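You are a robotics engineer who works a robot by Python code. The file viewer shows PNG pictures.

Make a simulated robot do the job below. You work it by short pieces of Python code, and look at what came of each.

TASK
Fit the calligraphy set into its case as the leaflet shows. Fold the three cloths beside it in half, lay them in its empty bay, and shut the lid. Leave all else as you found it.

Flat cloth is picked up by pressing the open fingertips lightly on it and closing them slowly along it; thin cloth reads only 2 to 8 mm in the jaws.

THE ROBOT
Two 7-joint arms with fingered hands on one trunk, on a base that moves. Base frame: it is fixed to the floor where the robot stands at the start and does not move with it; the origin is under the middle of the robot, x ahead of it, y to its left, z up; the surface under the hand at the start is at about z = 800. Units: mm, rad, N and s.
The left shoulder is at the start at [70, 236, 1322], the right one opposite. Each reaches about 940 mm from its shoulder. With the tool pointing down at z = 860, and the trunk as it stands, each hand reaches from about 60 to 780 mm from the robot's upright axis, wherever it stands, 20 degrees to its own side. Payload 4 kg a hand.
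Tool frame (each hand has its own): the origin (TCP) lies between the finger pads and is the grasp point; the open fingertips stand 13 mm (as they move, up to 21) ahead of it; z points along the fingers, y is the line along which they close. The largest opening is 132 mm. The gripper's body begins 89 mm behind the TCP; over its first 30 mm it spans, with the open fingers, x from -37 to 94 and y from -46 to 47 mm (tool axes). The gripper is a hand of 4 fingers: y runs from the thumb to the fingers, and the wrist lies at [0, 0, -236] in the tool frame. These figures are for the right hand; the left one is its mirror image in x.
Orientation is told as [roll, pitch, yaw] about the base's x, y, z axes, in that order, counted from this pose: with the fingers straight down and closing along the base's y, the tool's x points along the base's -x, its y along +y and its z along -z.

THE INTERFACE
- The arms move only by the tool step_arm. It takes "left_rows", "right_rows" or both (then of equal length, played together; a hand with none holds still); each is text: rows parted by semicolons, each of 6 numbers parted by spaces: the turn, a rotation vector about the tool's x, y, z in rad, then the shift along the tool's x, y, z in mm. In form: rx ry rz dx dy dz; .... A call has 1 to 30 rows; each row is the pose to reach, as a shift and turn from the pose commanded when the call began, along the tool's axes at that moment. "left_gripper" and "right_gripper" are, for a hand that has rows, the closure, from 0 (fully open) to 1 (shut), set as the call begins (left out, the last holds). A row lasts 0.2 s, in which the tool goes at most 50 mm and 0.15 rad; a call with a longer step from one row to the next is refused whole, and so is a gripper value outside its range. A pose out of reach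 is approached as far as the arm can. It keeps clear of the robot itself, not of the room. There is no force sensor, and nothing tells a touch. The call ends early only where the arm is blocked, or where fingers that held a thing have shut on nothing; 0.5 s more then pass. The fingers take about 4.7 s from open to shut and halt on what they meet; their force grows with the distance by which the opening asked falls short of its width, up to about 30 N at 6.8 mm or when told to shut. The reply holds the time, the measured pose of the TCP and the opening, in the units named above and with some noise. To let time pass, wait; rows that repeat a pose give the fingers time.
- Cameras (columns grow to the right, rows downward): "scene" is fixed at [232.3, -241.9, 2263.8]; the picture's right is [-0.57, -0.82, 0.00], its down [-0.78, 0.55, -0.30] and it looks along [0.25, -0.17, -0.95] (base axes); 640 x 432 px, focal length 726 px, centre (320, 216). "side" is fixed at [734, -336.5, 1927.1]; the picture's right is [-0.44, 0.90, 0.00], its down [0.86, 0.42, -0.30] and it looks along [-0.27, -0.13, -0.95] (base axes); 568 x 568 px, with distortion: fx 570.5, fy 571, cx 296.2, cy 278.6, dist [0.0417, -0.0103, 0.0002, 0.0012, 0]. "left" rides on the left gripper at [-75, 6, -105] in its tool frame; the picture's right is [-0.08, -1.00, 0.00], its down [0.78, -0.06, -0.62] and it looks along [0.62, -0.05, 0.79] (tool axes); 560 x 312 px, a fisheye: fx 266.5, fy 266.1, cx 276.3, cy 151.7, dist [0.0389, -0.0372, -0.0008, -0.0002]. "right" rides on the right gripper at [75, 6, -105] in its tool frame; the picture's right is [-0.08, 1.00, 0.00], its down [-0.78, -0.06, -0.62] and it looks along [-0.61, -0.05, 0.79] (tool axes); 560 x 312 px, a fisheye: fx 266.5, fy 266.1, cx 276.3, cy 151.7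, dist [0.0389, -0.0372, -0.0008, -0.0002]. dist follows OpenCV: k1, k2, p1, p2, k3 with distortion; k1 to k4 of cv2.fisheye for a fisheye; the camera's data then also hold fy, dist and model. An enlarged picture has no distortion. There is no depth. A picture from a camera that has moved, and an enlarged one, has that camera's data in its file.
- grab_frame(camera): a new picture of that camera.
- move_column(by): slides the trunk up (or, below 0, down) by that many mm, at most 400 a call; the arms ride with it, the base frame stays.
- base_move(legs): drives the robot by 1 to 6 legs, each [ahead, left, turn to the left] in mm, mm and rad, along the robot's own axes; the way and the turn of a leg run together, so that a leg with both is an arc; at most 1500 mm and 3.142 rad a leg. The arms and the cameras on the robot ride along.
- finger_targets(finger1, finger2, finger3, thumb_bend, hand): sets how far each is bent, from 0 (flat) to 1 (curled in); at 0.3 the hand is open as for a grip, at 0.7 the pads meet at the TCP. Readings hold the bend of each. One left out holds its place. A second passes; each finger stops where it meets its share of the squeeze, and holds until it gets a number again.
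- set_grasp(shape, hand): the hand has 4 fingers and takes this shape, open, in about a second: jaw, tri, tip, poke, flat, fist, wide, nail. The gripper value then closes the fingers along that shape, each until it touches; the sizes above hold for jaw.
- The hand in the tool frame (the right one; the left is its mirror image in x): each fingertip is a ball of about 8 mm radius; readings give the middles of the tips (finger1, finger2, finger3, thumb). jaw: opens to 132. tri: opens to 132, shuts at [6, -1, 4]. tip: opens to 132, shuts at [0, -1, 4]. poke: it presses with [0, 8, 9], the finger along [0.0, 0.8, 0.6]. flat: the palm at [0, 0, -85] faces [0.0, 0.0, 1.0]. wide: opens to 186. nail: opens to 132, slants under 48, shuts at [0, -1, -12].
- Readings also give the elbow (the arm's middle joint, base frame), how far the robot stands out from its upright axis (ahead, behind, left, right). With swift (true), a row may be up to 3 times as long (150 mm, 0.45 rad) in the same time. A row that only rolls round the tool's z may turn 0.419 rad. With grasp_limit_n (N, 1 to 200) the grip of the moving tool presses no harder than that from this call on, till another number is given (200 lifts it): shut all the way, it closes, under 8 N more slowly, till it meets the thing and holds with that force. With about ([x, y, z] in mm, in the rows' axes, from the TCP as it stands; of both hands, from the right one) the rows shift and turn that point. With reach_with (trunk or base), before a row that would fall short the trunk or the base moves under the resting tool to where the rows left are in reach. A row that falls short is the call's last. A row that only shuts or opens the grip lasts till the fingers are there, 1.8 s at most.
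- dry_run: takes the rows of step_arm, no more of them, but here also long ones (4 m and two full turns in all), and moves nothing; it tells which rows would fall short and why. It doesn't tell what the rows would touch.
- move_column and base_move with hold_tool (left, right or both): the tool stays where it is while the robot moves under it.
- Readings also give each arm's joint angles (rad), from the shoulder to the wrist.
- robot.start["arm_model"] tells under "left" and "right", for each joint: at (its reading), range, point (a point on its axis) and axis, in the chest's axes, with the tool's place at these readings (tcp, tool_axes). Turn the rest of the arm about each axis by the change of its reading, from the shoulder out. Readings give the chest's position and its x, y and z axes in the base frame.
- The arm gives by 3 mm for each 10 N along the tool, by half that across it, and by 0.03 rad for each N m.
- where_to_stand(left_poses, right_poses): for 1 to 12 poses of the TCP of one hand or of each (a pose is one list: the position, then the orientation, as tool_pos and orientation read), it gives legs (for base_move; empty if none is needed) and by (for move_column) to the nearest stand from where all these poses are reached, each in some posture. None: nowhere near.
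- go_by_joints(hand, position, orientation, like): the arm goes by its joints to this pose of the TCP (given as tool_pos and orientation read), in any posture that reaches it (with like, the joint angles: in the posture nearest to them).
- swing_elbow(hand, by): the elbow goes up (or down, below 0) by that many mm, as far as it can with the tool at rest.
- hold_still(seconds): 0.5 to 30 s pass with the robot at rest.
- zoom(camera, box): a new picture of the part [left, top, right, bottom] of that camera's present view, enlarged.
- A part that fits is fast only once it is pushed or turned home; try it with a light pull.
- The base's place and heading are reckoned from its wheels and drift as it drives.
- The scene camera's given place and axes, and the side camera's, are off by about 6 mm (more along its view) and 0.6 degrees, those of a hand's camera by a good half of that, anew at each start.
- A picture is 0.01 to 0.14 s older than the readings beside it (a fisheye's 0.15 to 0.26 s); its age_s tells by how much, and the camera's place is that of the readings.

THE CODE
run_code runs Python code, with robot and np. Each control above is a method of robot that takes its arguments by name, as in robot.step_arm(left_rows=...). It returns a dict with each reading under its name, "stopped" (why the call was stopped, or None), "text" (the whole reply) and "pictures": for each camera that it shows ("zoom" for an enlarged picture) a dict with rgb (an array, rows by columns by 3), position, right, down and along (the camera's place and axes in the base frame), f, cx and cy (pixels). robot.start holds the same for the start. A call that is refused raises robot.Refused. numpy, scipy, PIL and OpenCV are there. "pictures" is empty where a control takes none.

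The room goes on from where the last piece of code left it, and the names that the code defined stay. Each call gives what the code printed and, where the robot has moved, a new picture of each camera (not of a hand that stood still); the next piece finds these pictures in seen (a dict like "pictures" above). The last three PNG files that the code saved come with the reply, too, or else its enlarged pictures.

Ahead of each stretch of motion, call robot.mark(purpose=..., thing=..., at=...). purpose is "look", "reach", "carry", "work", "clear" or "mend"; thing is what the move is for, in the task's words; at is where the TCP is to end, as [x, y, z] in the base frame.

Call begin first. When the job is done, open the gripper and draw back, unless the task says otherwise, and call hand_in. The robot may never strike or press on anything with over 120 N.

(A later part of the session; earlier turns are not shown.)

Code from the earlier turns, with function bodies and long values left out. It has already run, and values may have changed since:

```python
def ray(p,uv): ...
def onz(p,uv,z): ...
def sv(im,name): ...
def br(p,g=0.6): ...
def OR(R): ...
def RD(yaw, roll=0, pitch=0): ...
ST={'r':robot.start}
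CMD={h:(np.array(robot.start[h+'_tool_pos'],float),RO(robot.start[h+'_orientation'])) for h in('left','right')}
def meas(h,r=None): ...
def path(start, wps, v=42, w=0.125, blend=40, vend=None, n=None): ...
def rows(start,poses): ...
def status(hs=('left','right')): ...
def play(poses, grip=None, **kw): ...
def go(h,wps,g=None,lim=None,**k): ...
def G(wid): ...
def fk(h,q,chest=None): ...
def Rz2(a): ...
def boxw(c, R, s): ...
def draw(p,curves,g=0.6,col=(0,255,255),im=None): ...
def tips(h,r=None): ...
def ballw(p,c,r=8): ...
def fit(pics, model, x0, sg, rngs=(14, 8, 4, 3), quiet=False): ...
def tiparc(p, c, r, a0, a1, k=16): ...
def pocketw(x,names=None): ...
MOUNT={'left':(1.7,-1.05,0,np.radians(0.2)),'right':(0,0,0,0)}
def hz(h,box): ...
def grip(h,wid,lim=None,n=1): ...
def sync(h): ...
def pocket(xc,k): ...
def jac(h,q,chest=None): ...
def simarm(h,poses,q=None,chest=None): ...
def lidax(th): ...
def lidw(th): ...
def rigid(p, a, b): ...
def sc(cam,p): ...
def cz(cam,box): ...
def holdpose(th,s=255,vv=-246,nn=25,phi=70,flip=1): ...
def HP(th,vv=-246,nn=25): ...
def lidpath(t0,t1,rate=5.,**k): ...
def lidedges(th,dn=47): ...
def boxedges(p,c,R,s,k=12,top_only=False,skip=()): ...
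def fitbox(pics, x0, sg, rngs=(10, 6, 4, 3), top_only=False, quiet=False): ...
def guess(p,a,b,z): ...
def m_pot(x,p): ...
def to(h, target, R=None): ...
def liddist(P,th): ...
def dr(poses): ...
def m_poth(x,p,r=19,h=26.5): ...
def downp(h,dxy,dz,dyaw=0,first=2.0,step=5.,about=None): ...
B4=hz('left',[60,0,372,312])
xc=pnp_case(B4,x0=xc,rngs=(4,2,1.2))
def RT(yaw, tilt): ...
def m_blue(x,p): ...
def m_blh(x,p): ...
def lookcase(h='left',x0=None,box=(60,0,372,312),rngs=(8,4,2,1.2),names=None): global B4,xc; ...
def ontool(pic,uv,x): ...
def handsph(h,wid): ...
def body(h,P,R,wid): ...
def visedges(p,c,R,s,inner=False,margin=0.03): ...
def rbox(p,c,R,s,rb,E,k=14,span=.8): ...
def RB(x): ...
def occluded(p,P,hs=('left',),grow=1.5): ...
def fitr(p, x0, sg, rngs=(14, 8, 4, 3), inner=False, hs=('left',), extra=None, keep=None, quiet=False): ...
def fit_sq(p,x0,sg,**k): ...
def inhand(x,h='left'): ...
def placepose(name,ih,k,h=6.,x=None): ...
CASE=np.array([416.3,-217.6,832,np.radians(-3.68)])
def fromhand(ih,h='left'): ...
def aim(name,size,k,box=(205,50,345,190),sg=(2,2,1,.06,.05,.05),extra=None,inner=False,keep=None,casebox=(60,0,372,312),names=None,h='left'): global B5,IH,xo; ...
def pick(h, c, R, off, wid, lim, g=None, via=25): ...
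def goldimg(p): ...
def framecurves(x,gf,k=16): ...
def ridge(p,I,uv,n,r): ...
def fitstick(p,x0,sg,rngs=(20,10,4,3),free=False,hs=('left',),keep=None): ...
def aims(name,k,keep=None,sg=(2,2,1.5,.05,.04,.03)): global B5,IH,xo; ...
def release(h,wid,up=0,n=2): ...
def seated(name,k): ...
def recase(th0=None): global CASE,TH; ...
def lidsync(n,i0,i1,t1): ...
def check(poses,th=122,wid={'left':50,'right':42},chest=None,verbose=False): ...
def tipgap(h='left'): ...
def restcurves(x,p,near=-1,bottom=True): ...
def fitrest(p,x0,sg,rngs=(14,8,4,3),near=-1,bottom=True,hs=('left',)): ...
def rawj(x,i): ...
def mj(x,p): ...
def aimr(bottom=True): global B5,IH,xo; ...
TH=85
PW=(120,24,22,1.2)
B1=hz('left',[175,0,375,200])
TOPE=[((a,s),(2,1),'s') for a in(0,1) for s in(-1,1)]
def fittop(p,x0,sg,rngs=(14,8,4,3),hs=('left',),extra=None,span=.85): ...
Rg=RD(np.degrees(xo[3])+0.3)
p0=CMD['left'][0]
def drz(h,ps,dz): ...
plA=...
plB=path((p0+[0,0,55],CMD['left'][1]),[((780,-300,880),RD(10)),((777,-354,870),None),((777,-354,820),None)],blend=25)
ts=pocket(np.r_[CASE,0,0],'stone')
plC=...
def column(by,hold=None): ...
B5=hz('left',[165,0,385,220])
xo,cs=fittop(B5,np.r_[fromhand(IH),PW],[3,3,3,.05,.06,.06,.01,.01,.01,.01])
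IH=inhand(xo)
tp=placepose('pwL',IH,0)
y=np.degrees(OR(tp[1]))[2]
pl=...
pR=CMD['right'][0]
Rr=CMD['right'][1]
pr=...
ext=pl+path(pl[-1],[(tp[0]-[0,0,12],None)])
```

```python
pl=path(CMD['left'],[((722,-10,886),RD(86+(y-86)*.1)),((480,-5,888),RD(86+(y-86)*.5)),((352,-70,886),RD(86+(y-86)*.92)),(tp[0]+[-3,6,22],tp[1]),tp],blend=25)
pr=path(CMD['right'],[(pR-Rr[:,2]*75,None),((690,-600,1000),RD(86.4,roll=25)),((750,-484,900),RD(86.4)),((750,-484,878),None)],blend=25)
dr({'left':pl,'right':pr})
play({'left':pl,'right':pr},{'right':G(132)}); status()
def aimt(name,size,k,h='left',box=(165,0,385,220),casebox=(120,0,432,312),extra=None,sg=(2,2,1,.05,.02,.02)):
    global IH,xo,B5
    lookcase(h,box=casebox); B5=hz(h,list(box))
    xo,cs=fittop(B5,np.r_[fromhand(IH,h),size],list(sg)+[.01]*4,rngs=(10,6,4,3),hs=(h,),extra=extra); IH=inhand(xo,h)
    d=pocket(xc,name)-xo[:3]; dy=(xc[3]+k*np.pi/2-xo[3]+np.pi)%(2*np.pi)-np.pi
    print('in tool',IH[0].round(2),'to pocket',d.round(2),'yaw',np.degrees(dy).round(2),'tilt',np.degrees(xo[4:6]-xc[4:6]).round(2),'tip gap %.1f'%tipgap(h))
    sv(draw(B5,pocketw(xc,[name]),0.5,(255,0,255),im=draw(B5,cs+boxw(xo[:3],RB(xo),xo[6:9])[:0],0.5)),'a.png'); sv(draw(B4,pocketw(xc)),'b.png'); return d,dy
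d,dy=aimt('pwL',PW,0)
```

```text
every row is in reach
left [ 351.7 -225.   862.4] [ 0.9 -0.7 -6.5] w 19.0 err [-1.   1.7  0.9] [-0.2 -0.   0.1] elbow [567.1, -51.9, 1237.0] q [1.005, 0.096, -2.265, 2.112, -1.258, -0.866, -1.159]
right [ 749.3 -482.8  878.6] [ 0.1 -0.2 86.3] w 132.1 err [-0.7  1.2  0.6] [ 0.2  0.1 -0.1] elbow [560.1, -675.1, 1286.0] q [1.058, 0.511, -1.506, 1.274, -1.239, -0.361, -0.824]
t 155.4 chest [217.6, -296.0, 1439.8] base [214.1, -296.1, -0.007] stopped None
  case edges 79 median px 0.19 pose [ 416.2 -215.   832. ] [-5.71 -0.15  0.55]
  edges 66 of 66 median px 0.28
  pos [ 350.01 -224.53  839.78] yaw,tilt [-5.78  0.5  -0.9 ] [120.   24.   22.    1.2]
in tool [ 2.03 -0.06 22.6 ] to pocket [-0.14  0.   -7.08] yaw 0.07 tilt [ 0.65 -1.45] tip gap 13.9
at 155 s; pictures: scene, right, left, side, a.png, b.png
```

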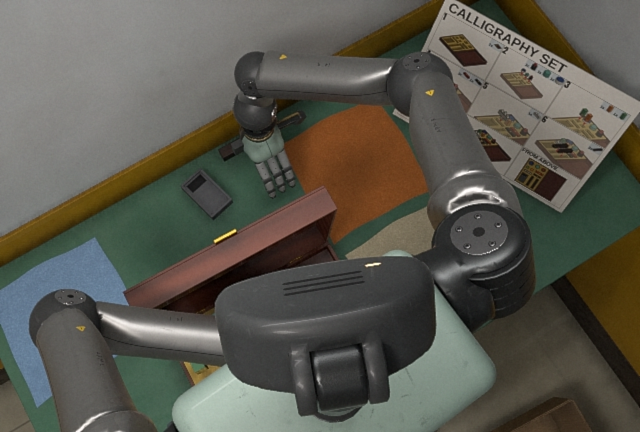

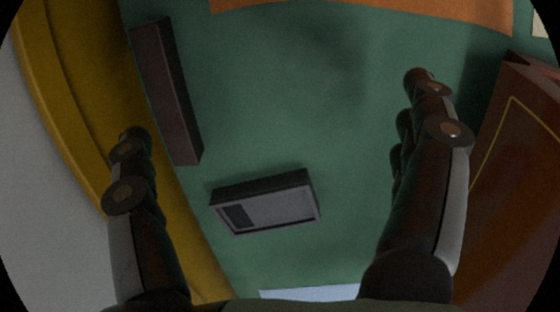

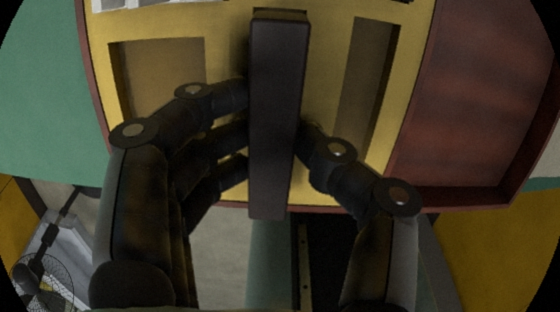

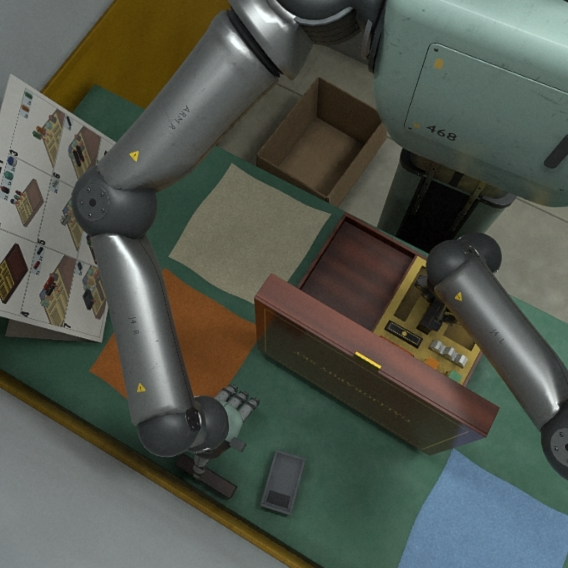

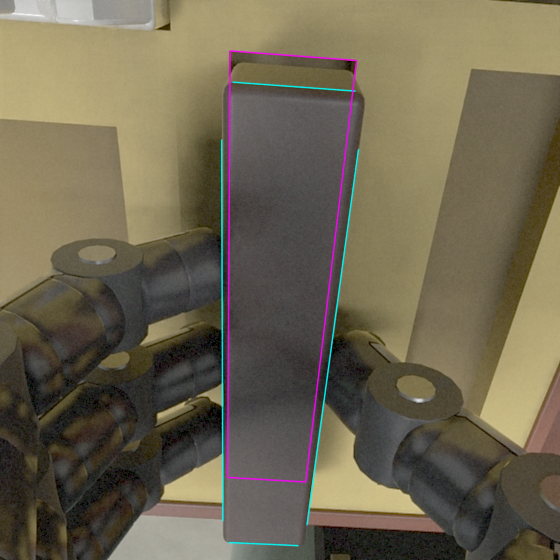

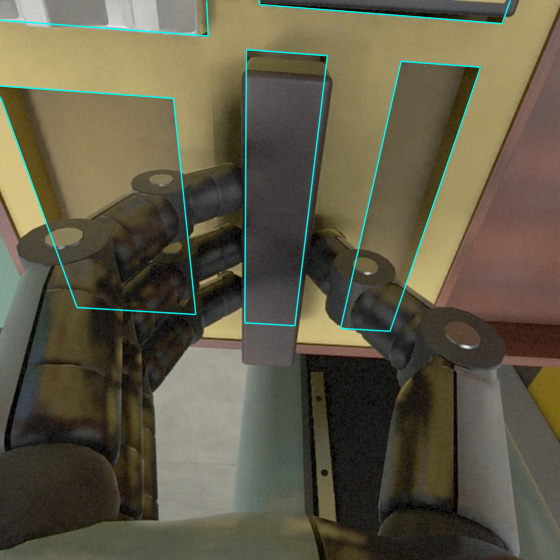

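```python
play({'left':downp('left',(0,0),12.2,dyaw=dy,first=2.5,step=4)}); status(['left'])
d,dy=aimt('pwL',PW,0)
if d[2]>1.5:
    robot.mark(purpose='clear',thing='paperweight',at=[352,-225,890])
    release('left',34,0.5,4); status(['left']); lookcase(box=(120,0,432,312)); B5=hz('left',[165,0,385,220]); pk_=pocket(xc,'pwL')
    xo,cs=fittop(B5,np.r_[pk_-[0,0,12],xc[3:6],PW],[2,2,4,.03,.02,.02]+[.01]*4,rngs=(14,8,4,3)); print('below the rim',pk_-xo[:3]); sv(draw(B5,cs,.5),'c.png')
```

```text
left [ 352.3 -225.3  850.5] [ 0.9 -0.7 -6.5] w 19.0 err [-0.4  1.4  1.2] [-0.2 -0.   0.1] elbow [564.0, -46.9, 1233.0] q [0.991, 0.11, -2.276, 2.075, -1.204, -0.874, -1.227]
t 156.7 chest [217.6, -295.9, 1439.8] base [214.2, -296.1, -0.007] stopped None
  case edges 72 median px 0.24 pose [ 416.5 -214.7  831.5] [-5.69 -0.09  0.33]
  edges 67 of 67 median px 0.17
  pos [ 350.88 -224.67  828.  ] yaw,tilt [-5.82  0.26 -0.84] [120.   24.   22.    1.2]
in tool [ 1.77  0.13 22.49] to pocket [-0.75  0.38  3.94] yaw 0.14 tilt [ 0.35 -1.17] tip gap 2.5
left width 34.6
left [ 351.4 -224.9  850.9] [ 0.9 -0.8 -6.5] w 34.6 err [-1.3  1.8  1.1] [-0.1 -0.1  0. ] elbow [564.1, -48.0, 1232.0] q [0.99, 0.106, -2.276, 2.079, -1.21, -0.876, -1.218]
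t 158.7 chest [217.5, -296.0, 1439.8] base [214.1, -296.1, -0.007] stopped None
  case edges 76 median px 0.24 pose [ 416.1 -214.7  832.3] [-5.69 -0.12  0.2 ]
  edges 84 of 84 median px 0.13
  pos [ 350.67 -224.62  824.14] yaw,tilt [-5.58 -0.21 -0.34] [120.   24.   22.    1.2]
below the rim [-0.94903514  0.31210869  8.41157574]
at 159 s; pictures: scene, left, side, a.png, b.png, c.png
```

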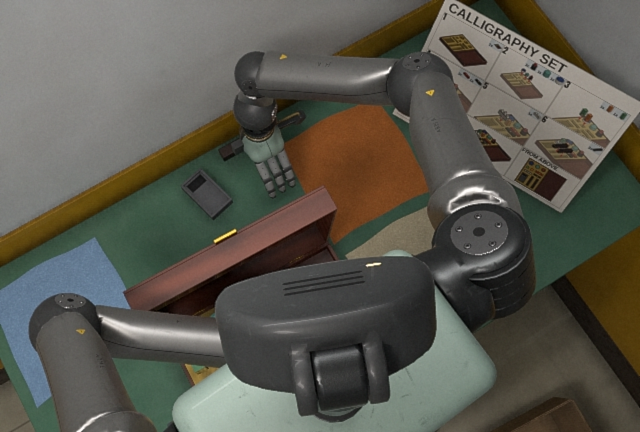

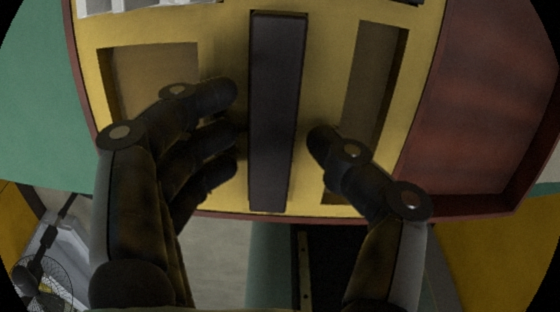

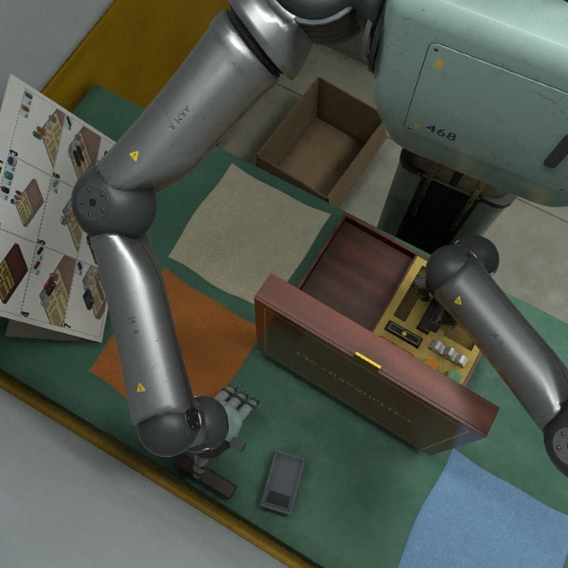

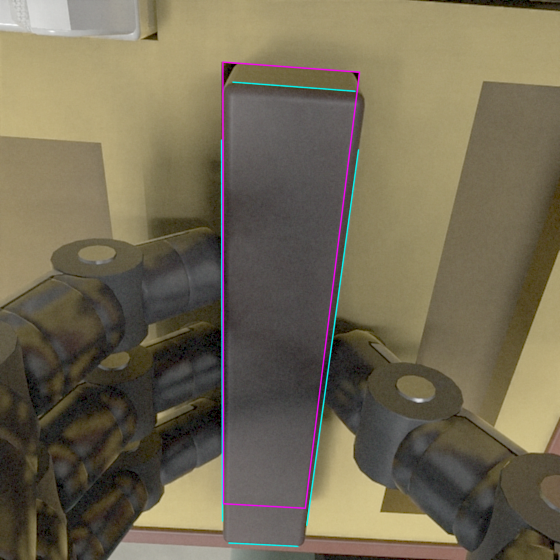

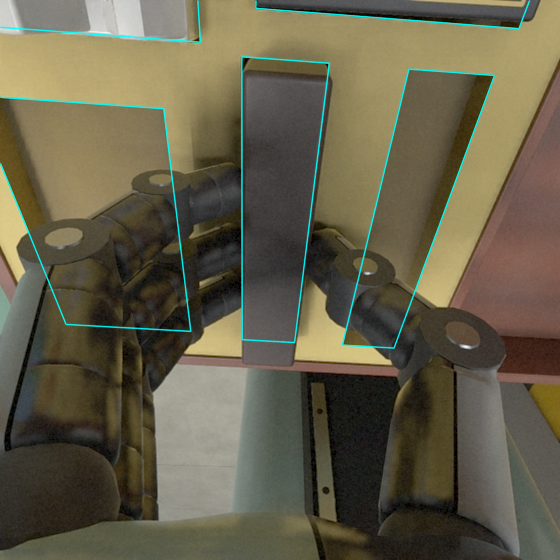

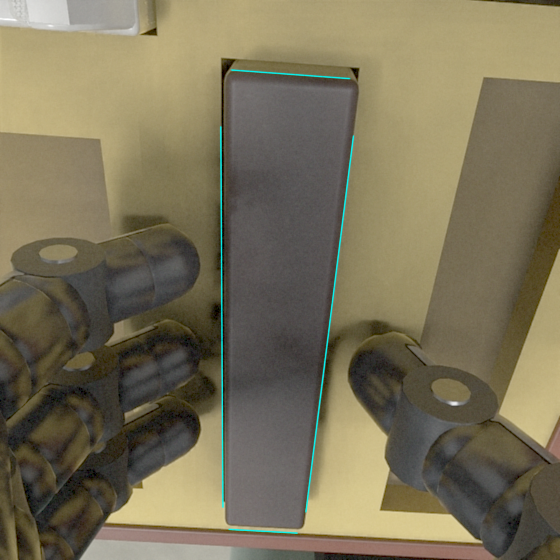

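```python
def topdepth(p,uvs,size,name):
    # uvs: middles of the two ends of the top outline
    best=None
    for z in np.arange(-16,0,0.25):
        A=[onz(p,uv,pocket(xc,name)[2]+z+size[2]-size[3]*.5) for uv in uvs]; L=np.linalg.norm(A[0]-A[1])
        if best is None or abs(L-(size[0]-.5))<best[0]: best=(abs(L-(size[0]-.5)),z,(A[0]+A[1])/2-pocket(xc,name))
    return best
print(topdepth(B5,[(291,74),(265,526.5)],PW,'pwL'))
xo,cs=fittop(B5,np.r_[pk_+[0.3,-0.3,-12],xc[3:6],PW],[1,1,3,.02,.01,.01]+[.01]*4,rngs=(3,3)); print('below the rim',pk_-xo[:3]); sv(draw(B5,cs,.5),'c.png')
R1=hz('right',[60,0,280,220]); T=tips('right'); sv(draw(R1,boxw(np.array([828,-487,798.]),Rz2(np.radians(86.4)),PW[:3])+[ballw(R1,T[3],9)],.5),'a.png')
R2=hz('right',[380,50,490,160]); sv(draw(R2,[ballw(R2,t,7.6) for t in T[:3]],.5),'b.png')
```

```text
(np.float64(0.00397545636509733), np.float64(-10.25), array([ 0.80427344, -0.6118625 , 11.15      ]))
  edges 84 of 84 median px 0.21
  pos [ 350.13 -224.78  821.95] yaw,tilt [-5.68 -0.11  0.09] [120.   24.   22.    1.2]
below the rim [-0.41500415  0.4663347  10.59571843]
at 159 s; pictures: c.png, a.png, b.png
```

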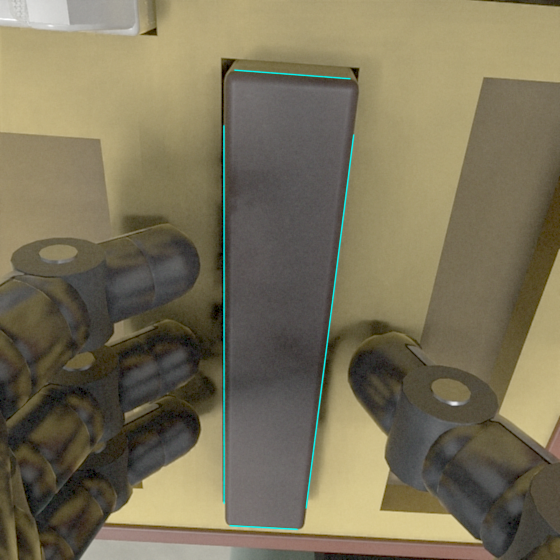

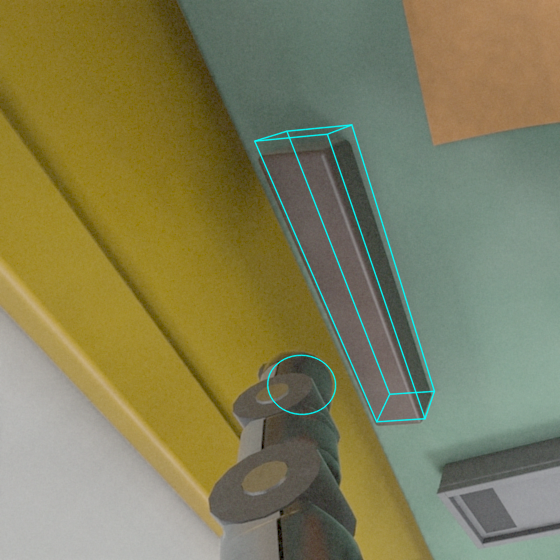

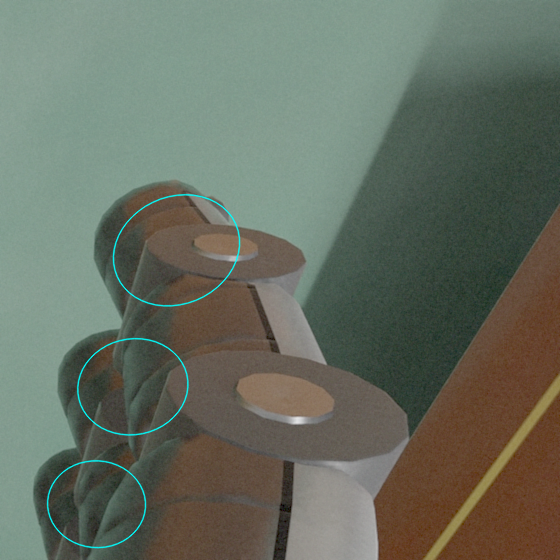

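```python
PW=(120,24,24,1.2)
R3=hz('right',[90,100,180,190]); r0=seen['right']
ax3=np.stack([r0['right'],r0['down'],r0['along']],1)
def mt(x,p):
    D=ax3@x[:3]
    if p is R2: return [tiparc(p,T[0]-D,7.6,85,200),tiparc(p,T[1]-D,7.6,110,200),tiparc(p,T[2]-D,7.6,120,200)]
    return [tiparc(p,T[3]-D,9,-10,105)]
x=fit([R2,R3],mt,[1.5,1,0],[3,3,4],rngs=(14,8,4,3)); print(x)
sv(np.hstack([draw(R2,mt(x,R2),.5),draw(R3,mt(x,R3),.5)]),'b.png')
MOUNT['right']=(x[0],x[1],x[2],0)
R1=hz('right',[70,0,270,200])
xo,cs=fitr(R1,np.r_[829,-483,799,np.radians(86.4),0,0,PW],[5,6,3,.05,.005,.005,.01,.01,.01,.01],rngs=(16,10,5,3),hs=('right',)); sv(draw(R1,cs,.5),'a.png')
Ro=Rz2(xo[3]); 
for z in(0,): print([(Ro.T@(onz(R1,uv,xo[2])-xo[:3])).round(1) for uv in[]])
R1g=R1; sv(br(R1,.5),'c.png')
```

```text
edges 48 of 48 median px 0.56
  edges 8 of 16 median px 2.31
[ 2.29323075  2.05273276 -1.01461889]
  edges 109 of 112 median px 0.11
  pos [ 830.5  -479.34  794.26] yaw,tilt [8.67e+01 6.00e-02 0.00e+00] size [120.   24.   24.    1.2]
[]
at 159 s; pictures: b.png, a.png, c.png
```

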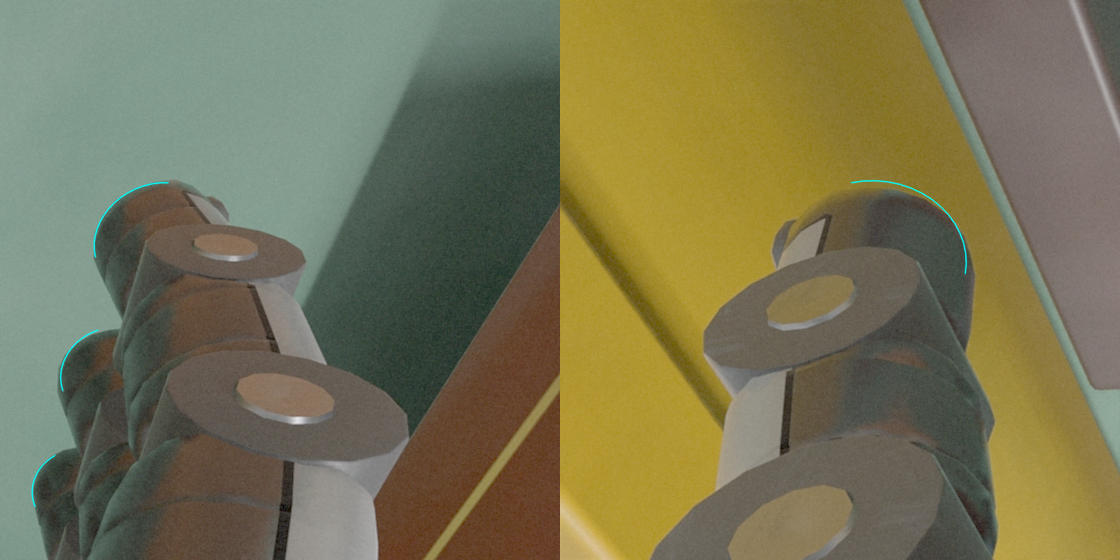

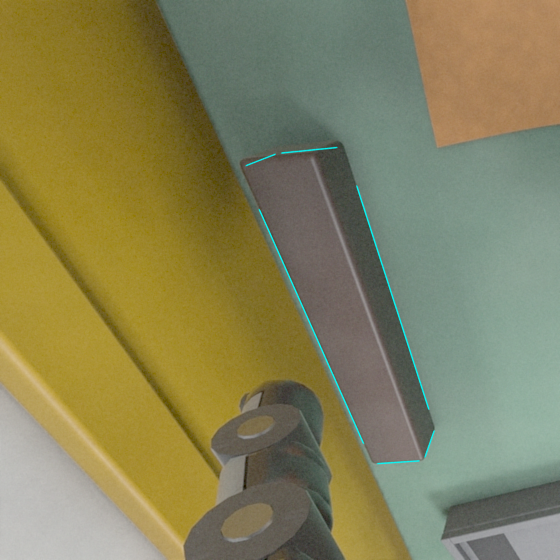

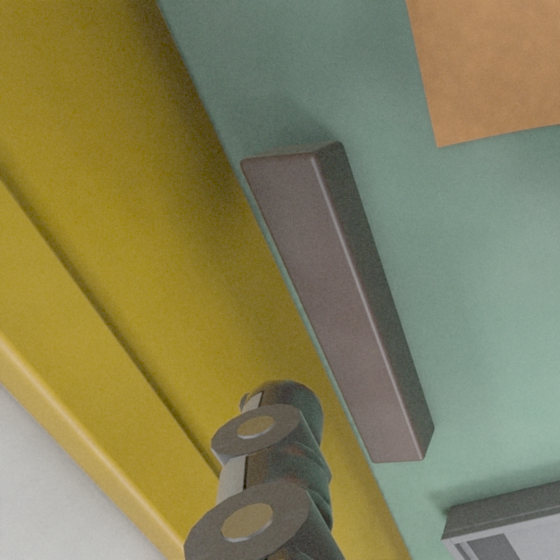

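```python
def fitE(p,x0,sg,E,rngs=(8,4,3),hs=('right',)):
    x0=np.array(x0,float); raw=lambda x:rbox(p,x[:3],RB(x),x[6:9],x[9],E,span=.8)
    M=[~occluded(p,c,hs) for c in raw(x0)]; m=lambda x,p_:[c[k] for c,k in zip(raw(x),M) if k.sum()>=3]
    x=fit([p],m,x0,sg,rngs); print('  pos',x[:3].round(2),'yaw,tilt',np.degrees(x[3:6]).round(2),x[6:].round(2)); return x,m(x,p)
E=[((0,-1),(2,1),'s'),((0,1),(2,1),'s'),((1,-1),(2,1),'s'),((1,1),(2,-1),'s')]
xo,cs=fitE(R1,np.r_[828,-483,798,np.radians(86.6),0,0,PW],[5,6,4,.05,.005,.005,.01,.01,.01,.01],E,rngs=(10,5,3)); sv(draw(R1,cs,.5),'a.png')
Ro=Rz2(xo[3]); loc=lambda P:(Ro.T@(P-xo[:3]))
print('rail foot',[loc(onz(R1,uv,xo[2])).round(1) for uv in[(162,10),(235,168),(409,550)]])
yr=np.mean([loc(onz(R1,uv,xo[2]))[1] for uv in[(162,10),(409,550)]])
for uv in[(0,185),(130,363),(0,408),(100,520)]:
    o,d=ray(R1,uv); o=loc(o); d=Ro.T@d; print(uv,(o+d*(yr-o[1])/d[1]).round(1))
print('thumb',loc(tips('right')[3]).round(1),'TCP',loc(meas('right')[0]).round(1))
R4=hz('right',[0,0,200,200]); sv(br(R4,.6),'b.png'); Zs=cz('scene',[200,95,290,165]); sv(br(Zs),'c.png')
```

```text
edges 84 of 84 median px 0.4
  pos [ 829.42 -481.28  796.23] yaw,tilt [86.92  0.45 -0.36] [120.   24.   24.    1.2]
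rail foot [array([-96.2, -27.7,   0. ]), array([-55.1, -27.4,   0. ]), array([148.5, -27.4,   0. ])]
(0, 185) [-66.4 -27.5  78.8]
(130, 363) [-25.1 -27.5  78.8]
(0, 408) [-32.6 -27.5 108.9]
(100, 520) [ -1.7 -27.5 110.4]
thumb [-7.1  3.7 77.9] TCP [-6.  79.9 82.5]
at 159 s; pictures: a.png, b.png, c.png
```

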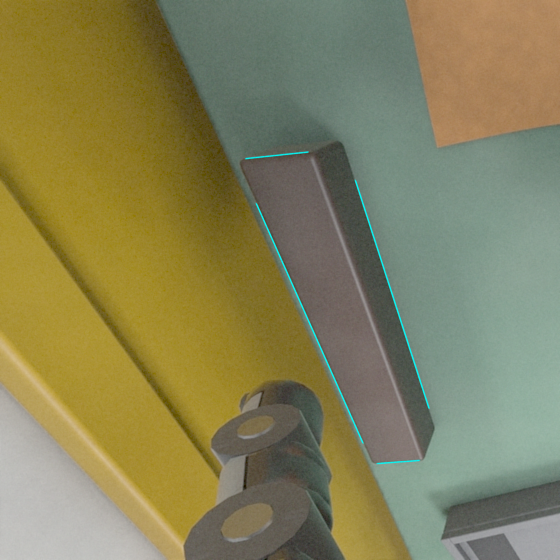

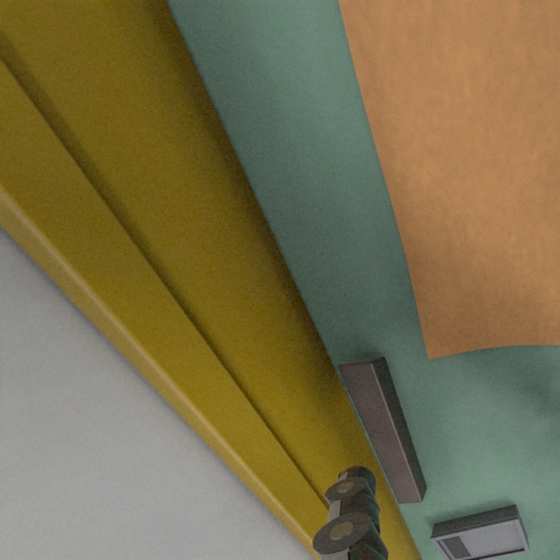

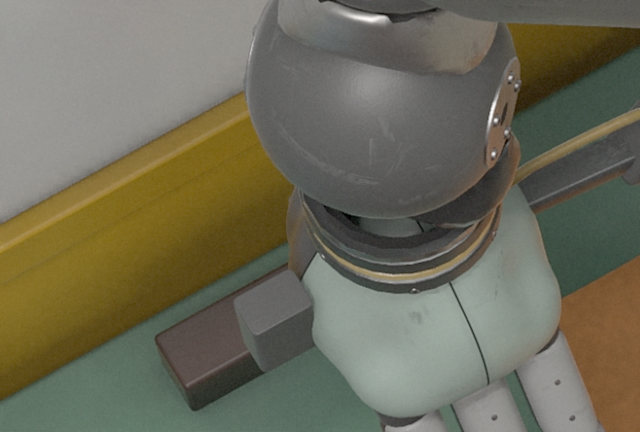

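```python
W0=xo.copy(); Rg=RD(np.degrees(xo[3])); wl=lambda x,y,z:Ro@np.array([x,y,0.])+np.r_[W0[:2],z]
sync('left'); p0=CMD['left'][0]
pl=path(CMD['left'],[(p0+[-2,0,38],None),((355,-70,888),None),((480,-5,890),RD(0)),((640,-5,895),RD(8))],blend=25)
a=to('right',wl(0,53,819.5),Rg); off=a[0]-wl(0,53,819.5)
pr=path(CMD['right'],[(wl(0,56,852)+off,Rg),(wl(0,53,840)+off,Rg),a],v=16,blend=8)
check({'left':pl,'right':pr},TH,{'left':34,'right':132}); dr({'left':pl,'right':pr})
robot.mark(purpose='reach',thing='second paperweight',at=[float(v) for v in a[0].round()])
play({'left':pl,'right':pr},{'left':G(72)}); status()
R1=hz('right',[40,20,260,240]); xo,cs=fitE(R1,W0,[3,3,3,.05,.005,.005,.01,.01,.01,.01],E,rngs=(10,5,3)); sv(draw(R1,cs,.5),'a.png')
print('thumb',(Ro.T@(tips('right')[3]-xo[:3])).round(1))
```

```text
left rows 14 ik err 0.2 lid: arm 52 (row 0) hand 67 (row 10) wall 164 elbow [ 547.  169. 1411.] q [ 1.55  0.78 -2.37  1.82 -0.77 -0.19 -2.04]
right rows 14 ik err 0.3 lid: arm 104 (row 6) hand 80 (row 0) wall 4 elbow [ 570. -619. 1264.] q [ 1.02  0.35 -1.57  0.9  -1.09 -0.28 -1.04]
arm to arm 294
every row is in reach
left [641.3  -5.9 894.1] [0.1 0.2 7.9] w 71.5 err [ 1.3 -0.9 -0.9] [ 0.1  0.2 -0.1] elbow [510.0, 194.0, 1361.0] q [1.286, 0.902, -1.962, 1.794, -1.002, -0.302, -2.161]
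right [ 777.4 -477.8  819.7] [ 0.   0.  86.8] w 132.1 err [0.2 1.6 0.9] [ 0.   0.  -0.1] elbow [567.9, -624.9, 1263.8] q [1.019, 0.36, -1.564, 0.937, -1.098, -0.295, -1.014]
t 162.5 chest [218.4, -294.0, 1439.2] base [214.1, -296.1, -0.007] stopped None
  edges 82 of 82 median px 0.32
  pos [ 829.19 -481.55  797.9 ] yaw,tilt [ 8.688e+01 -2.600e-01 -3.000e-02] [120.   24.   24.    1.2]
thumb [  0.8 -22.8  17.9]
at 163 s; pictures: scene, right, left, side, a.png
```

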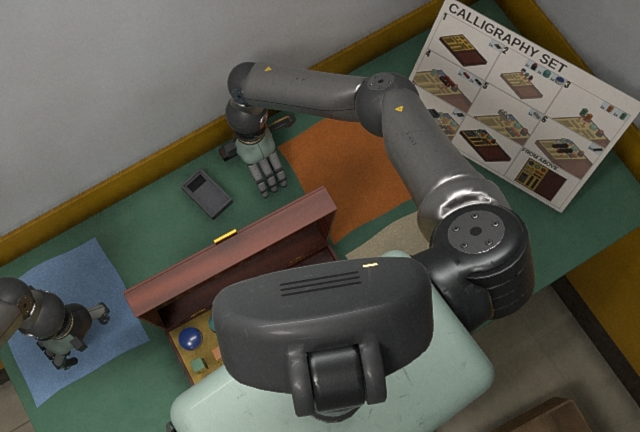

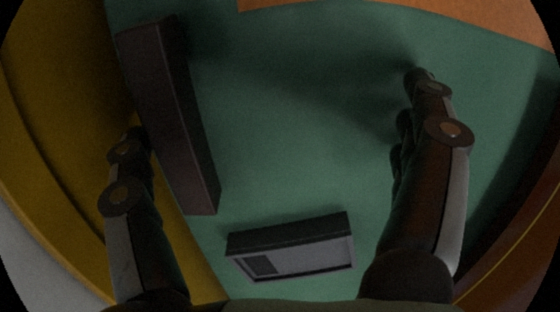

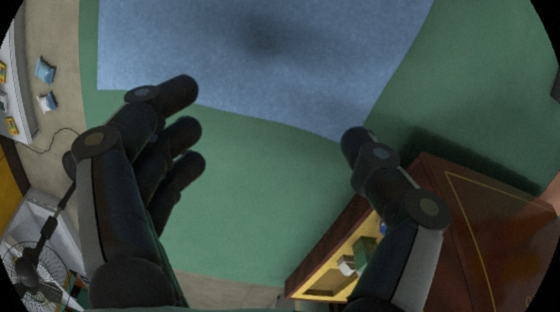

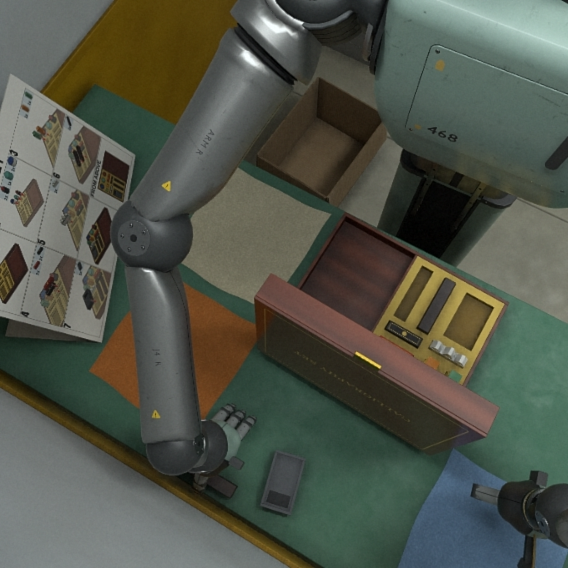

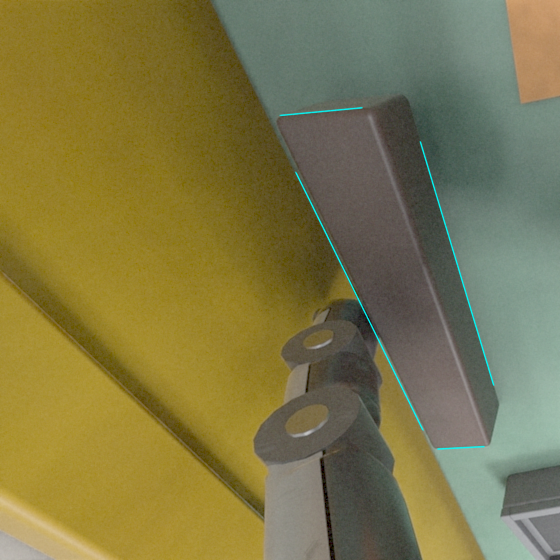

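```python
robot.mark(purpose='work',thing='second paperweight, drawn away from the wall',at=[744,-476,817])
p0=CMD['right'][0]; ey=Ro[:,1]
go('right',[(p0+[0,0,-3]+ey*2,None),(p0+[0,0,-3]+ey*33,None)],v=9,blend=2); status(['right'])
R1=hz('right',[60,20,280,240]); x0=xo.copy(); x0[:3]+=ey*31
xo,cs=fitE(R1,x0,[4,4,1.5,.1,.005,.005,.01,.01,.01,.01],E,rngs=(20,10,5,3)); sv(draw(R1,cs,.5),'a.png'); print('moved',Ro.T@(xo[:3]-W0[:3]))
```

```text
right [ 744.  -476.7  816.6] [ 0.   0.  86.8] w 131.3 err [-0.2  1.   0.8] [ 0.   0.  -0.1] elbow [553.8, -650.0, 1258.1] q [0.983, 0.436, -1.557, 1.114, -1.098, -0.361, -0.934]
t 164.3 chest [218.3, -294.1, 1439.2] base [214.1, -296.1, -0.007] stopped None
  edges 67 of 80 median px 1.43
  pos [ 799.06 -479.87  797.14] yaw,tilt [89.51  0.36 -0.26] [120.   24.   24.    1.2]
moved [-0.22783607 30.38521111  0.91799866]
at 164 s; pictures: scene, right, side, a.png
```

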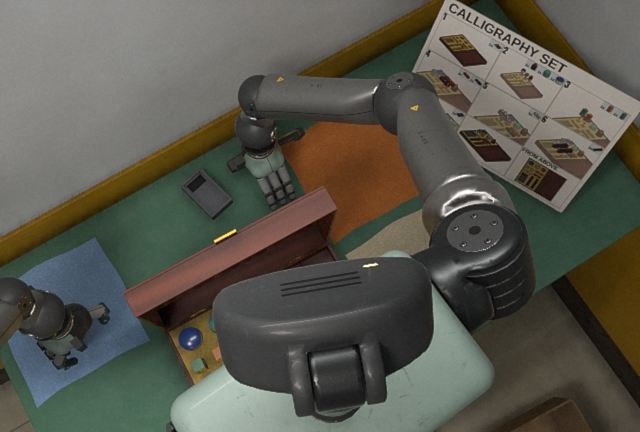

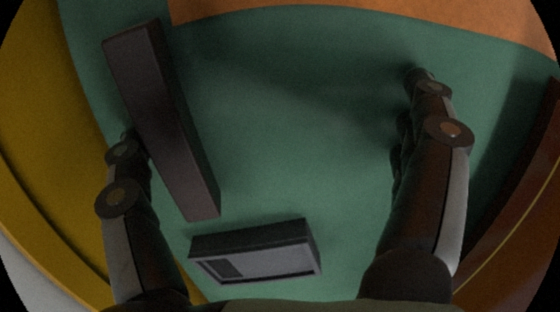

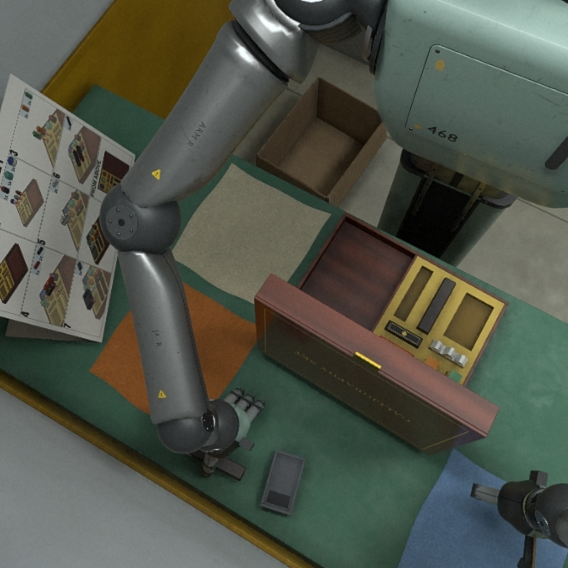

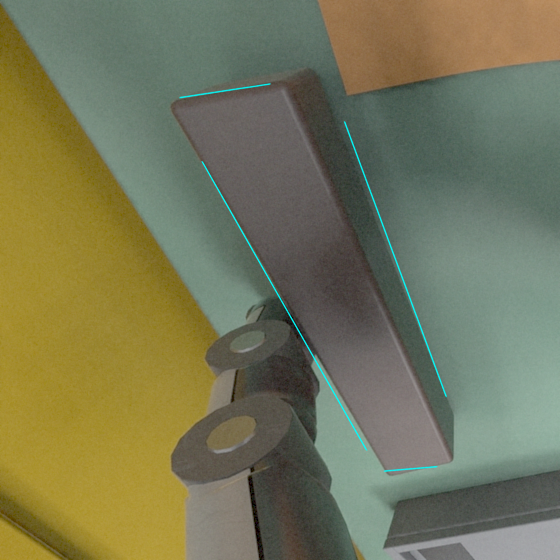

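```python
x0=xo.copy(); x0[3]=np.radians(92); x0[0]+=0.5
xo,cs=fitE(R1,x0,[4,4,1.5,.1,.005,.005,.01,.01,.01,.01],E,rngs=(10,6,4,3)); sv(draw(R1,cs,.5),'b.png'); print('moved',Ro.T@(xo[:3]-W0[:3]))
Rg=RD(np.degrees(xo[3])-1); t=to('right',np.r_[xo[:2],820.3]+Rg[:,1]*0.5,Rg); print(t[0],np.degrees(xo[3]))
ps=path(CMD['right'],[t],n=15); ps+= [ps[-1]]*3
robot.mark(purpose='reach',thing='second paperweight',at=[float(v) for v in t[0].round()])
play({'right':ps},{'right':G(12)},grasp_limit_n=24); grip('right',12,24); status(['right'])
B5=hz('right',[165,0,385,220]); xo,cs=fittop(B5,np.r_[xo[:4],0,0,PW],[3,3,1.5,.06,.03,.03,.01,.01,.01,.01],hs=('right',),rngs=(20,10,5,3)); sv(draw(B5,cs,.5),'a.png'); IH=inhand(xo,'right'); print(IH[0].round(2))
```

```text
edges 58 of 79 median px 0.17
  pos [ 799.46 -479.92  798.38] yaw,tilt [90.85  0.46 -0.34] [120.   24.   24.    1.2]
moved [-0.25744965 29.98372159  2.15675801]
[ 799.20505748 -480.87562558  819.5       ] 90.84629490595864
right width 20.0 tips [[23.4, 13.0, 4.7], [-0.3, 13.1, 5.1], [-22.9, 12.8, 5.3], [-0.1, -23.3, 3.2]] t 168.9
right [ 799.3 -479.   820.1] [-0.2  0.  89.7] w 20.0 err [0.1 1.9 0.6] [-0.  -0.2 -0.1] elbow [577.0, -603.1, 1268.0] q [1.045, 0.295, -1.587, 0.796, -1.084, -0.237, -1.122]
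t 168.9 chest [218.5, -293.9, 1439.2] base [214.2, -296.1, -0.007] stopped None
  edges 71 of 71 median px 0.31
  pos [ 804.26 -478.33  794.5 ] yaw,tilt [89.36  3.42 -1.03] [120.   24.   24.    1.2]
[-0.69 -4.88 25.62]
at 169 s; pictures: scene, right, side, b.png, a.png
```

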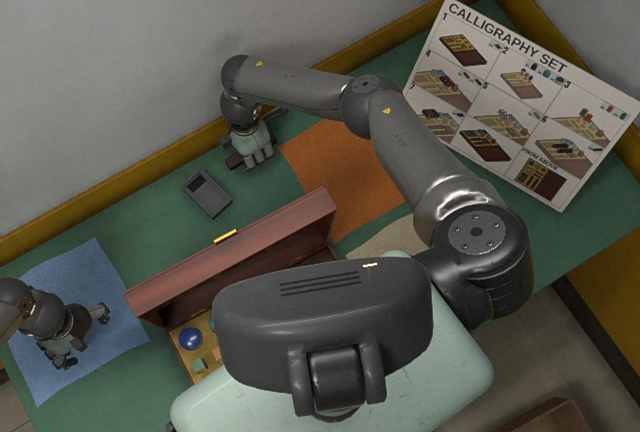

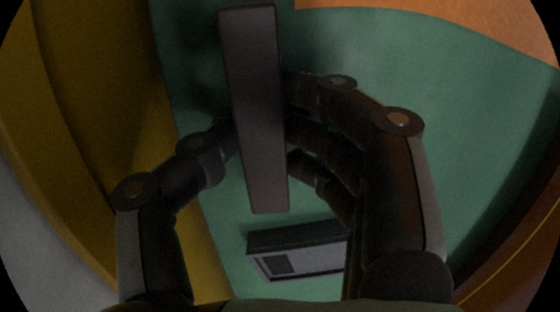

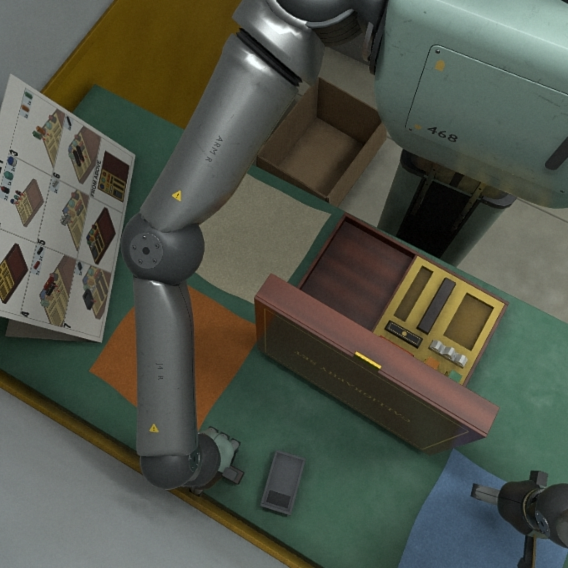

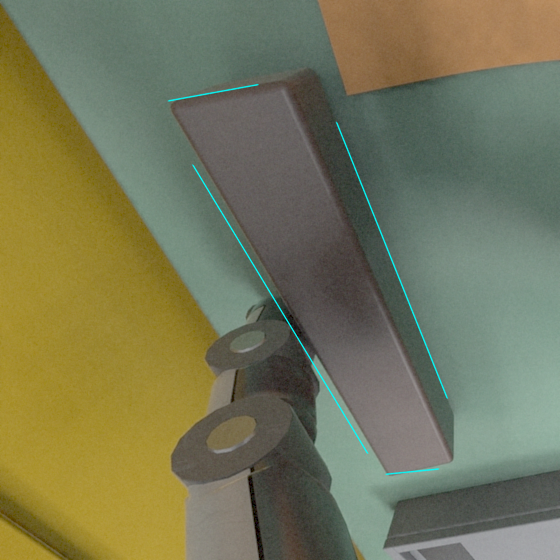

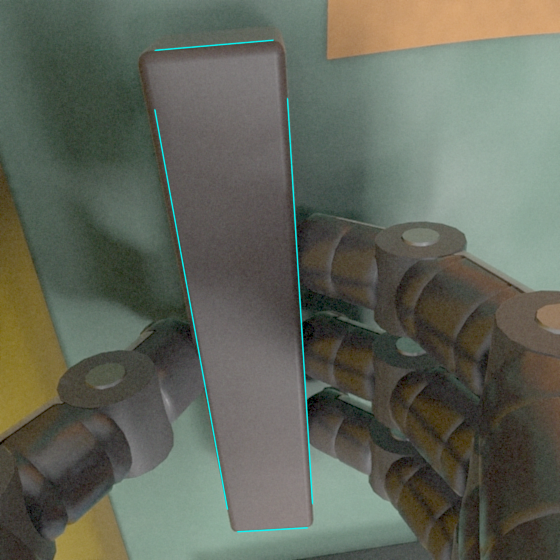

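```python
p,R=meas('right')
xo,cs=fittop(B5,np.r_[p+R@[-0.5,-5.4,23],np.radians(89.6),0,0,PW],[2,1,1.5,.02,.015,.02,.01,.01,.01,.01],hs=('right',),rngs=(4,3,3)); sv(draw(B5,cs,.5),'a.png'); IH=inhand(xo,'right'); print(IH[0].round(2))
sync('right'); p0=CMD['right'][0]; tp=placepose('pwR',IH,0,h=8); y=np.degrees(OR(tp[1]))[2]; print(tp[0],np.degrees(OR(tp[1])))
pr=path(CMD['right'],[(p0+[-6,0,20],None),(p0+[-30,-10,62],None),((690,-612,888),RD(70)),((440,-600,888),RD(20)),((345,-420,886),RD(y+4)),(tp[0]+[-3,-6,20],tp[1]),tp],blend=25)
ext=pr+path(pr[-1],[(tp[0]-[0,0,14],None)]); check({'right':ext},TH,{'left':72,'right':22},verbose=2); dr({'right':ext})
```

```text
edges 70 of 71 median px 0.52
  pos [ 804.71 -478.15  796.31] yaw,tilt [90.03  0.47 -0.61] [120.   24.   24.    1.2]
[-0.88 -5.33 23.8 ]
[ 344.74943509 -270.40633252  863.84904546] [ 0.43579129  0.47093236 -6.18243302]
right rows 25 ik err 0.2 lid: arm 30 (row 24) hand 45 (row 9) wall 19 elbow [ 548. -472. 1220.] q [ 0.93 -0.09 -2.16  1.89 -1.28 -0.76  2.16]
 arm [120 139 148 138 131 125 102  82  68  65  67  71  79  71  56  36  44  42
  47  48  49  45  38  34  30] 
 hand [150 135 119 103  95  89  68  51  46  45  49  63  76  75  84  96 117 141
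 161 172 177 182 182 181 181]
arm to arm 250
every row is in reach
at 169 s; pictures: scene, side, a.png
```

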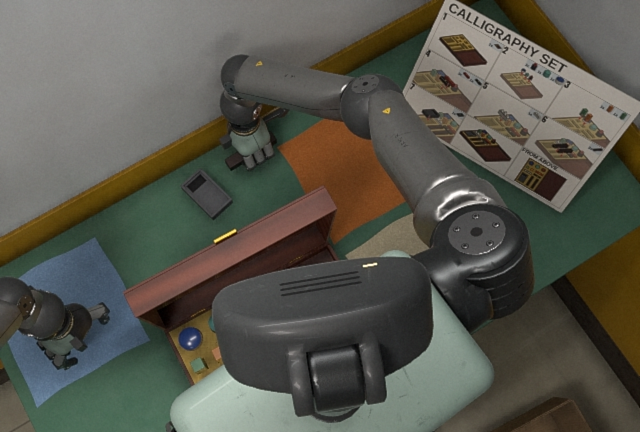

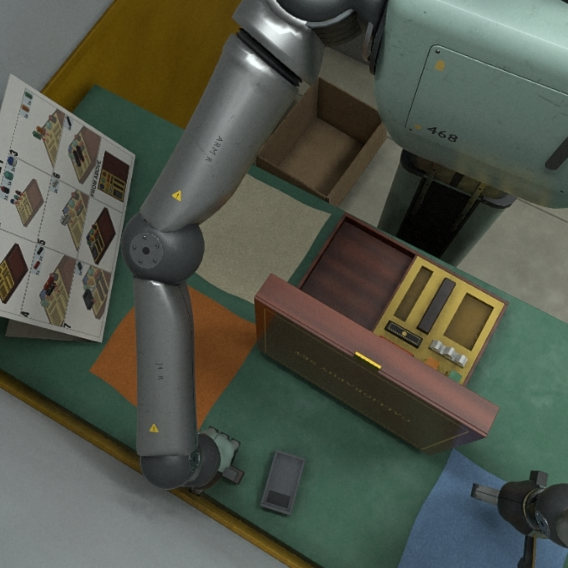

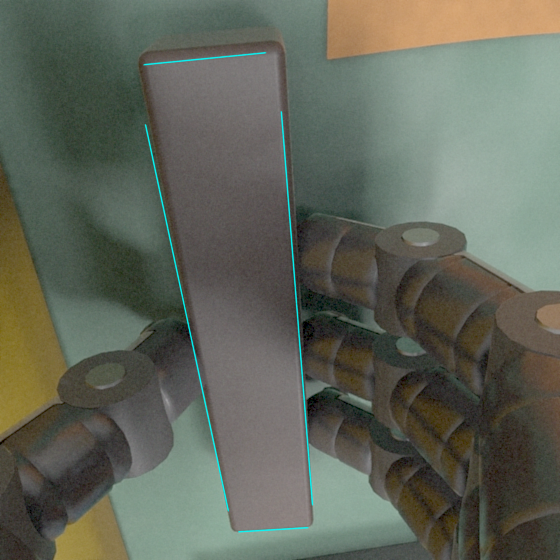

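```python
def armclear(h,wid=30):
    P,R=fk(h,ST['r'][h+'_joint angles']); C,r=body(h,P,R,wid); return float((liddist(C,TH)-r)[:30].min())
robot.mark(purpose='carry',thing='second paperweight',at=[345,-270,851])
play({'right':pr[:17]}); print('clear',armclear('right'),ST['r']['right_elbow'])
o=simarm('right',ext[17:]); m=min((liddist(body('right',P,RD(0),22)[0][:27],TH)-body('right',P,RD(0),22)[1][:27]).min() for q,P,e in o); print('ahead',m)
if m>15:
    play({'right':pr[17:]}); status(['right']); print('clear',armclear('right'))
    d,dy=aimt('pwR',PW,0,h='right')
```

```text
clear 47.660330907292234 [444.1, -736.0, 1208.9]
ahead 27.191709673108477
right [ 344.2 -270.6  864.3] [ 0.3  0.4 -6.2] w 20.0 err [-0.5 -0.2  0.5] [-0.2 -0.1 -0. ] elbow [558.9, -453.1, 1241.9] q [1.005, -0.157, -2.203, 1.936, -1.274, -0.707, 2.267]
t 174.8 chest [216.8, -293.4, 1438.6] base [214.1, -296.1, -0.007] stopped None
clear 49.34266576576185
  case edges 87 median px 0.11 pose [ 417.2 -213.7  831.9] [-5.41  0.07  0.14]
  edges 51 of 70 median px 0.26
  pos [ 344.86 -275.83  842.64] yaw,tilt [-6.72 -0.76  1.13] [120.   24.   24.    1.2]
in tool [-1.38 -5.24 21.62] to pocket [  1.3    2.55 -10.62] yaw 1.32 tilt [-0.83  0.99] tip gap 16.0
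at 175 s; pictures: scene, right, side, a.png, b.png
```

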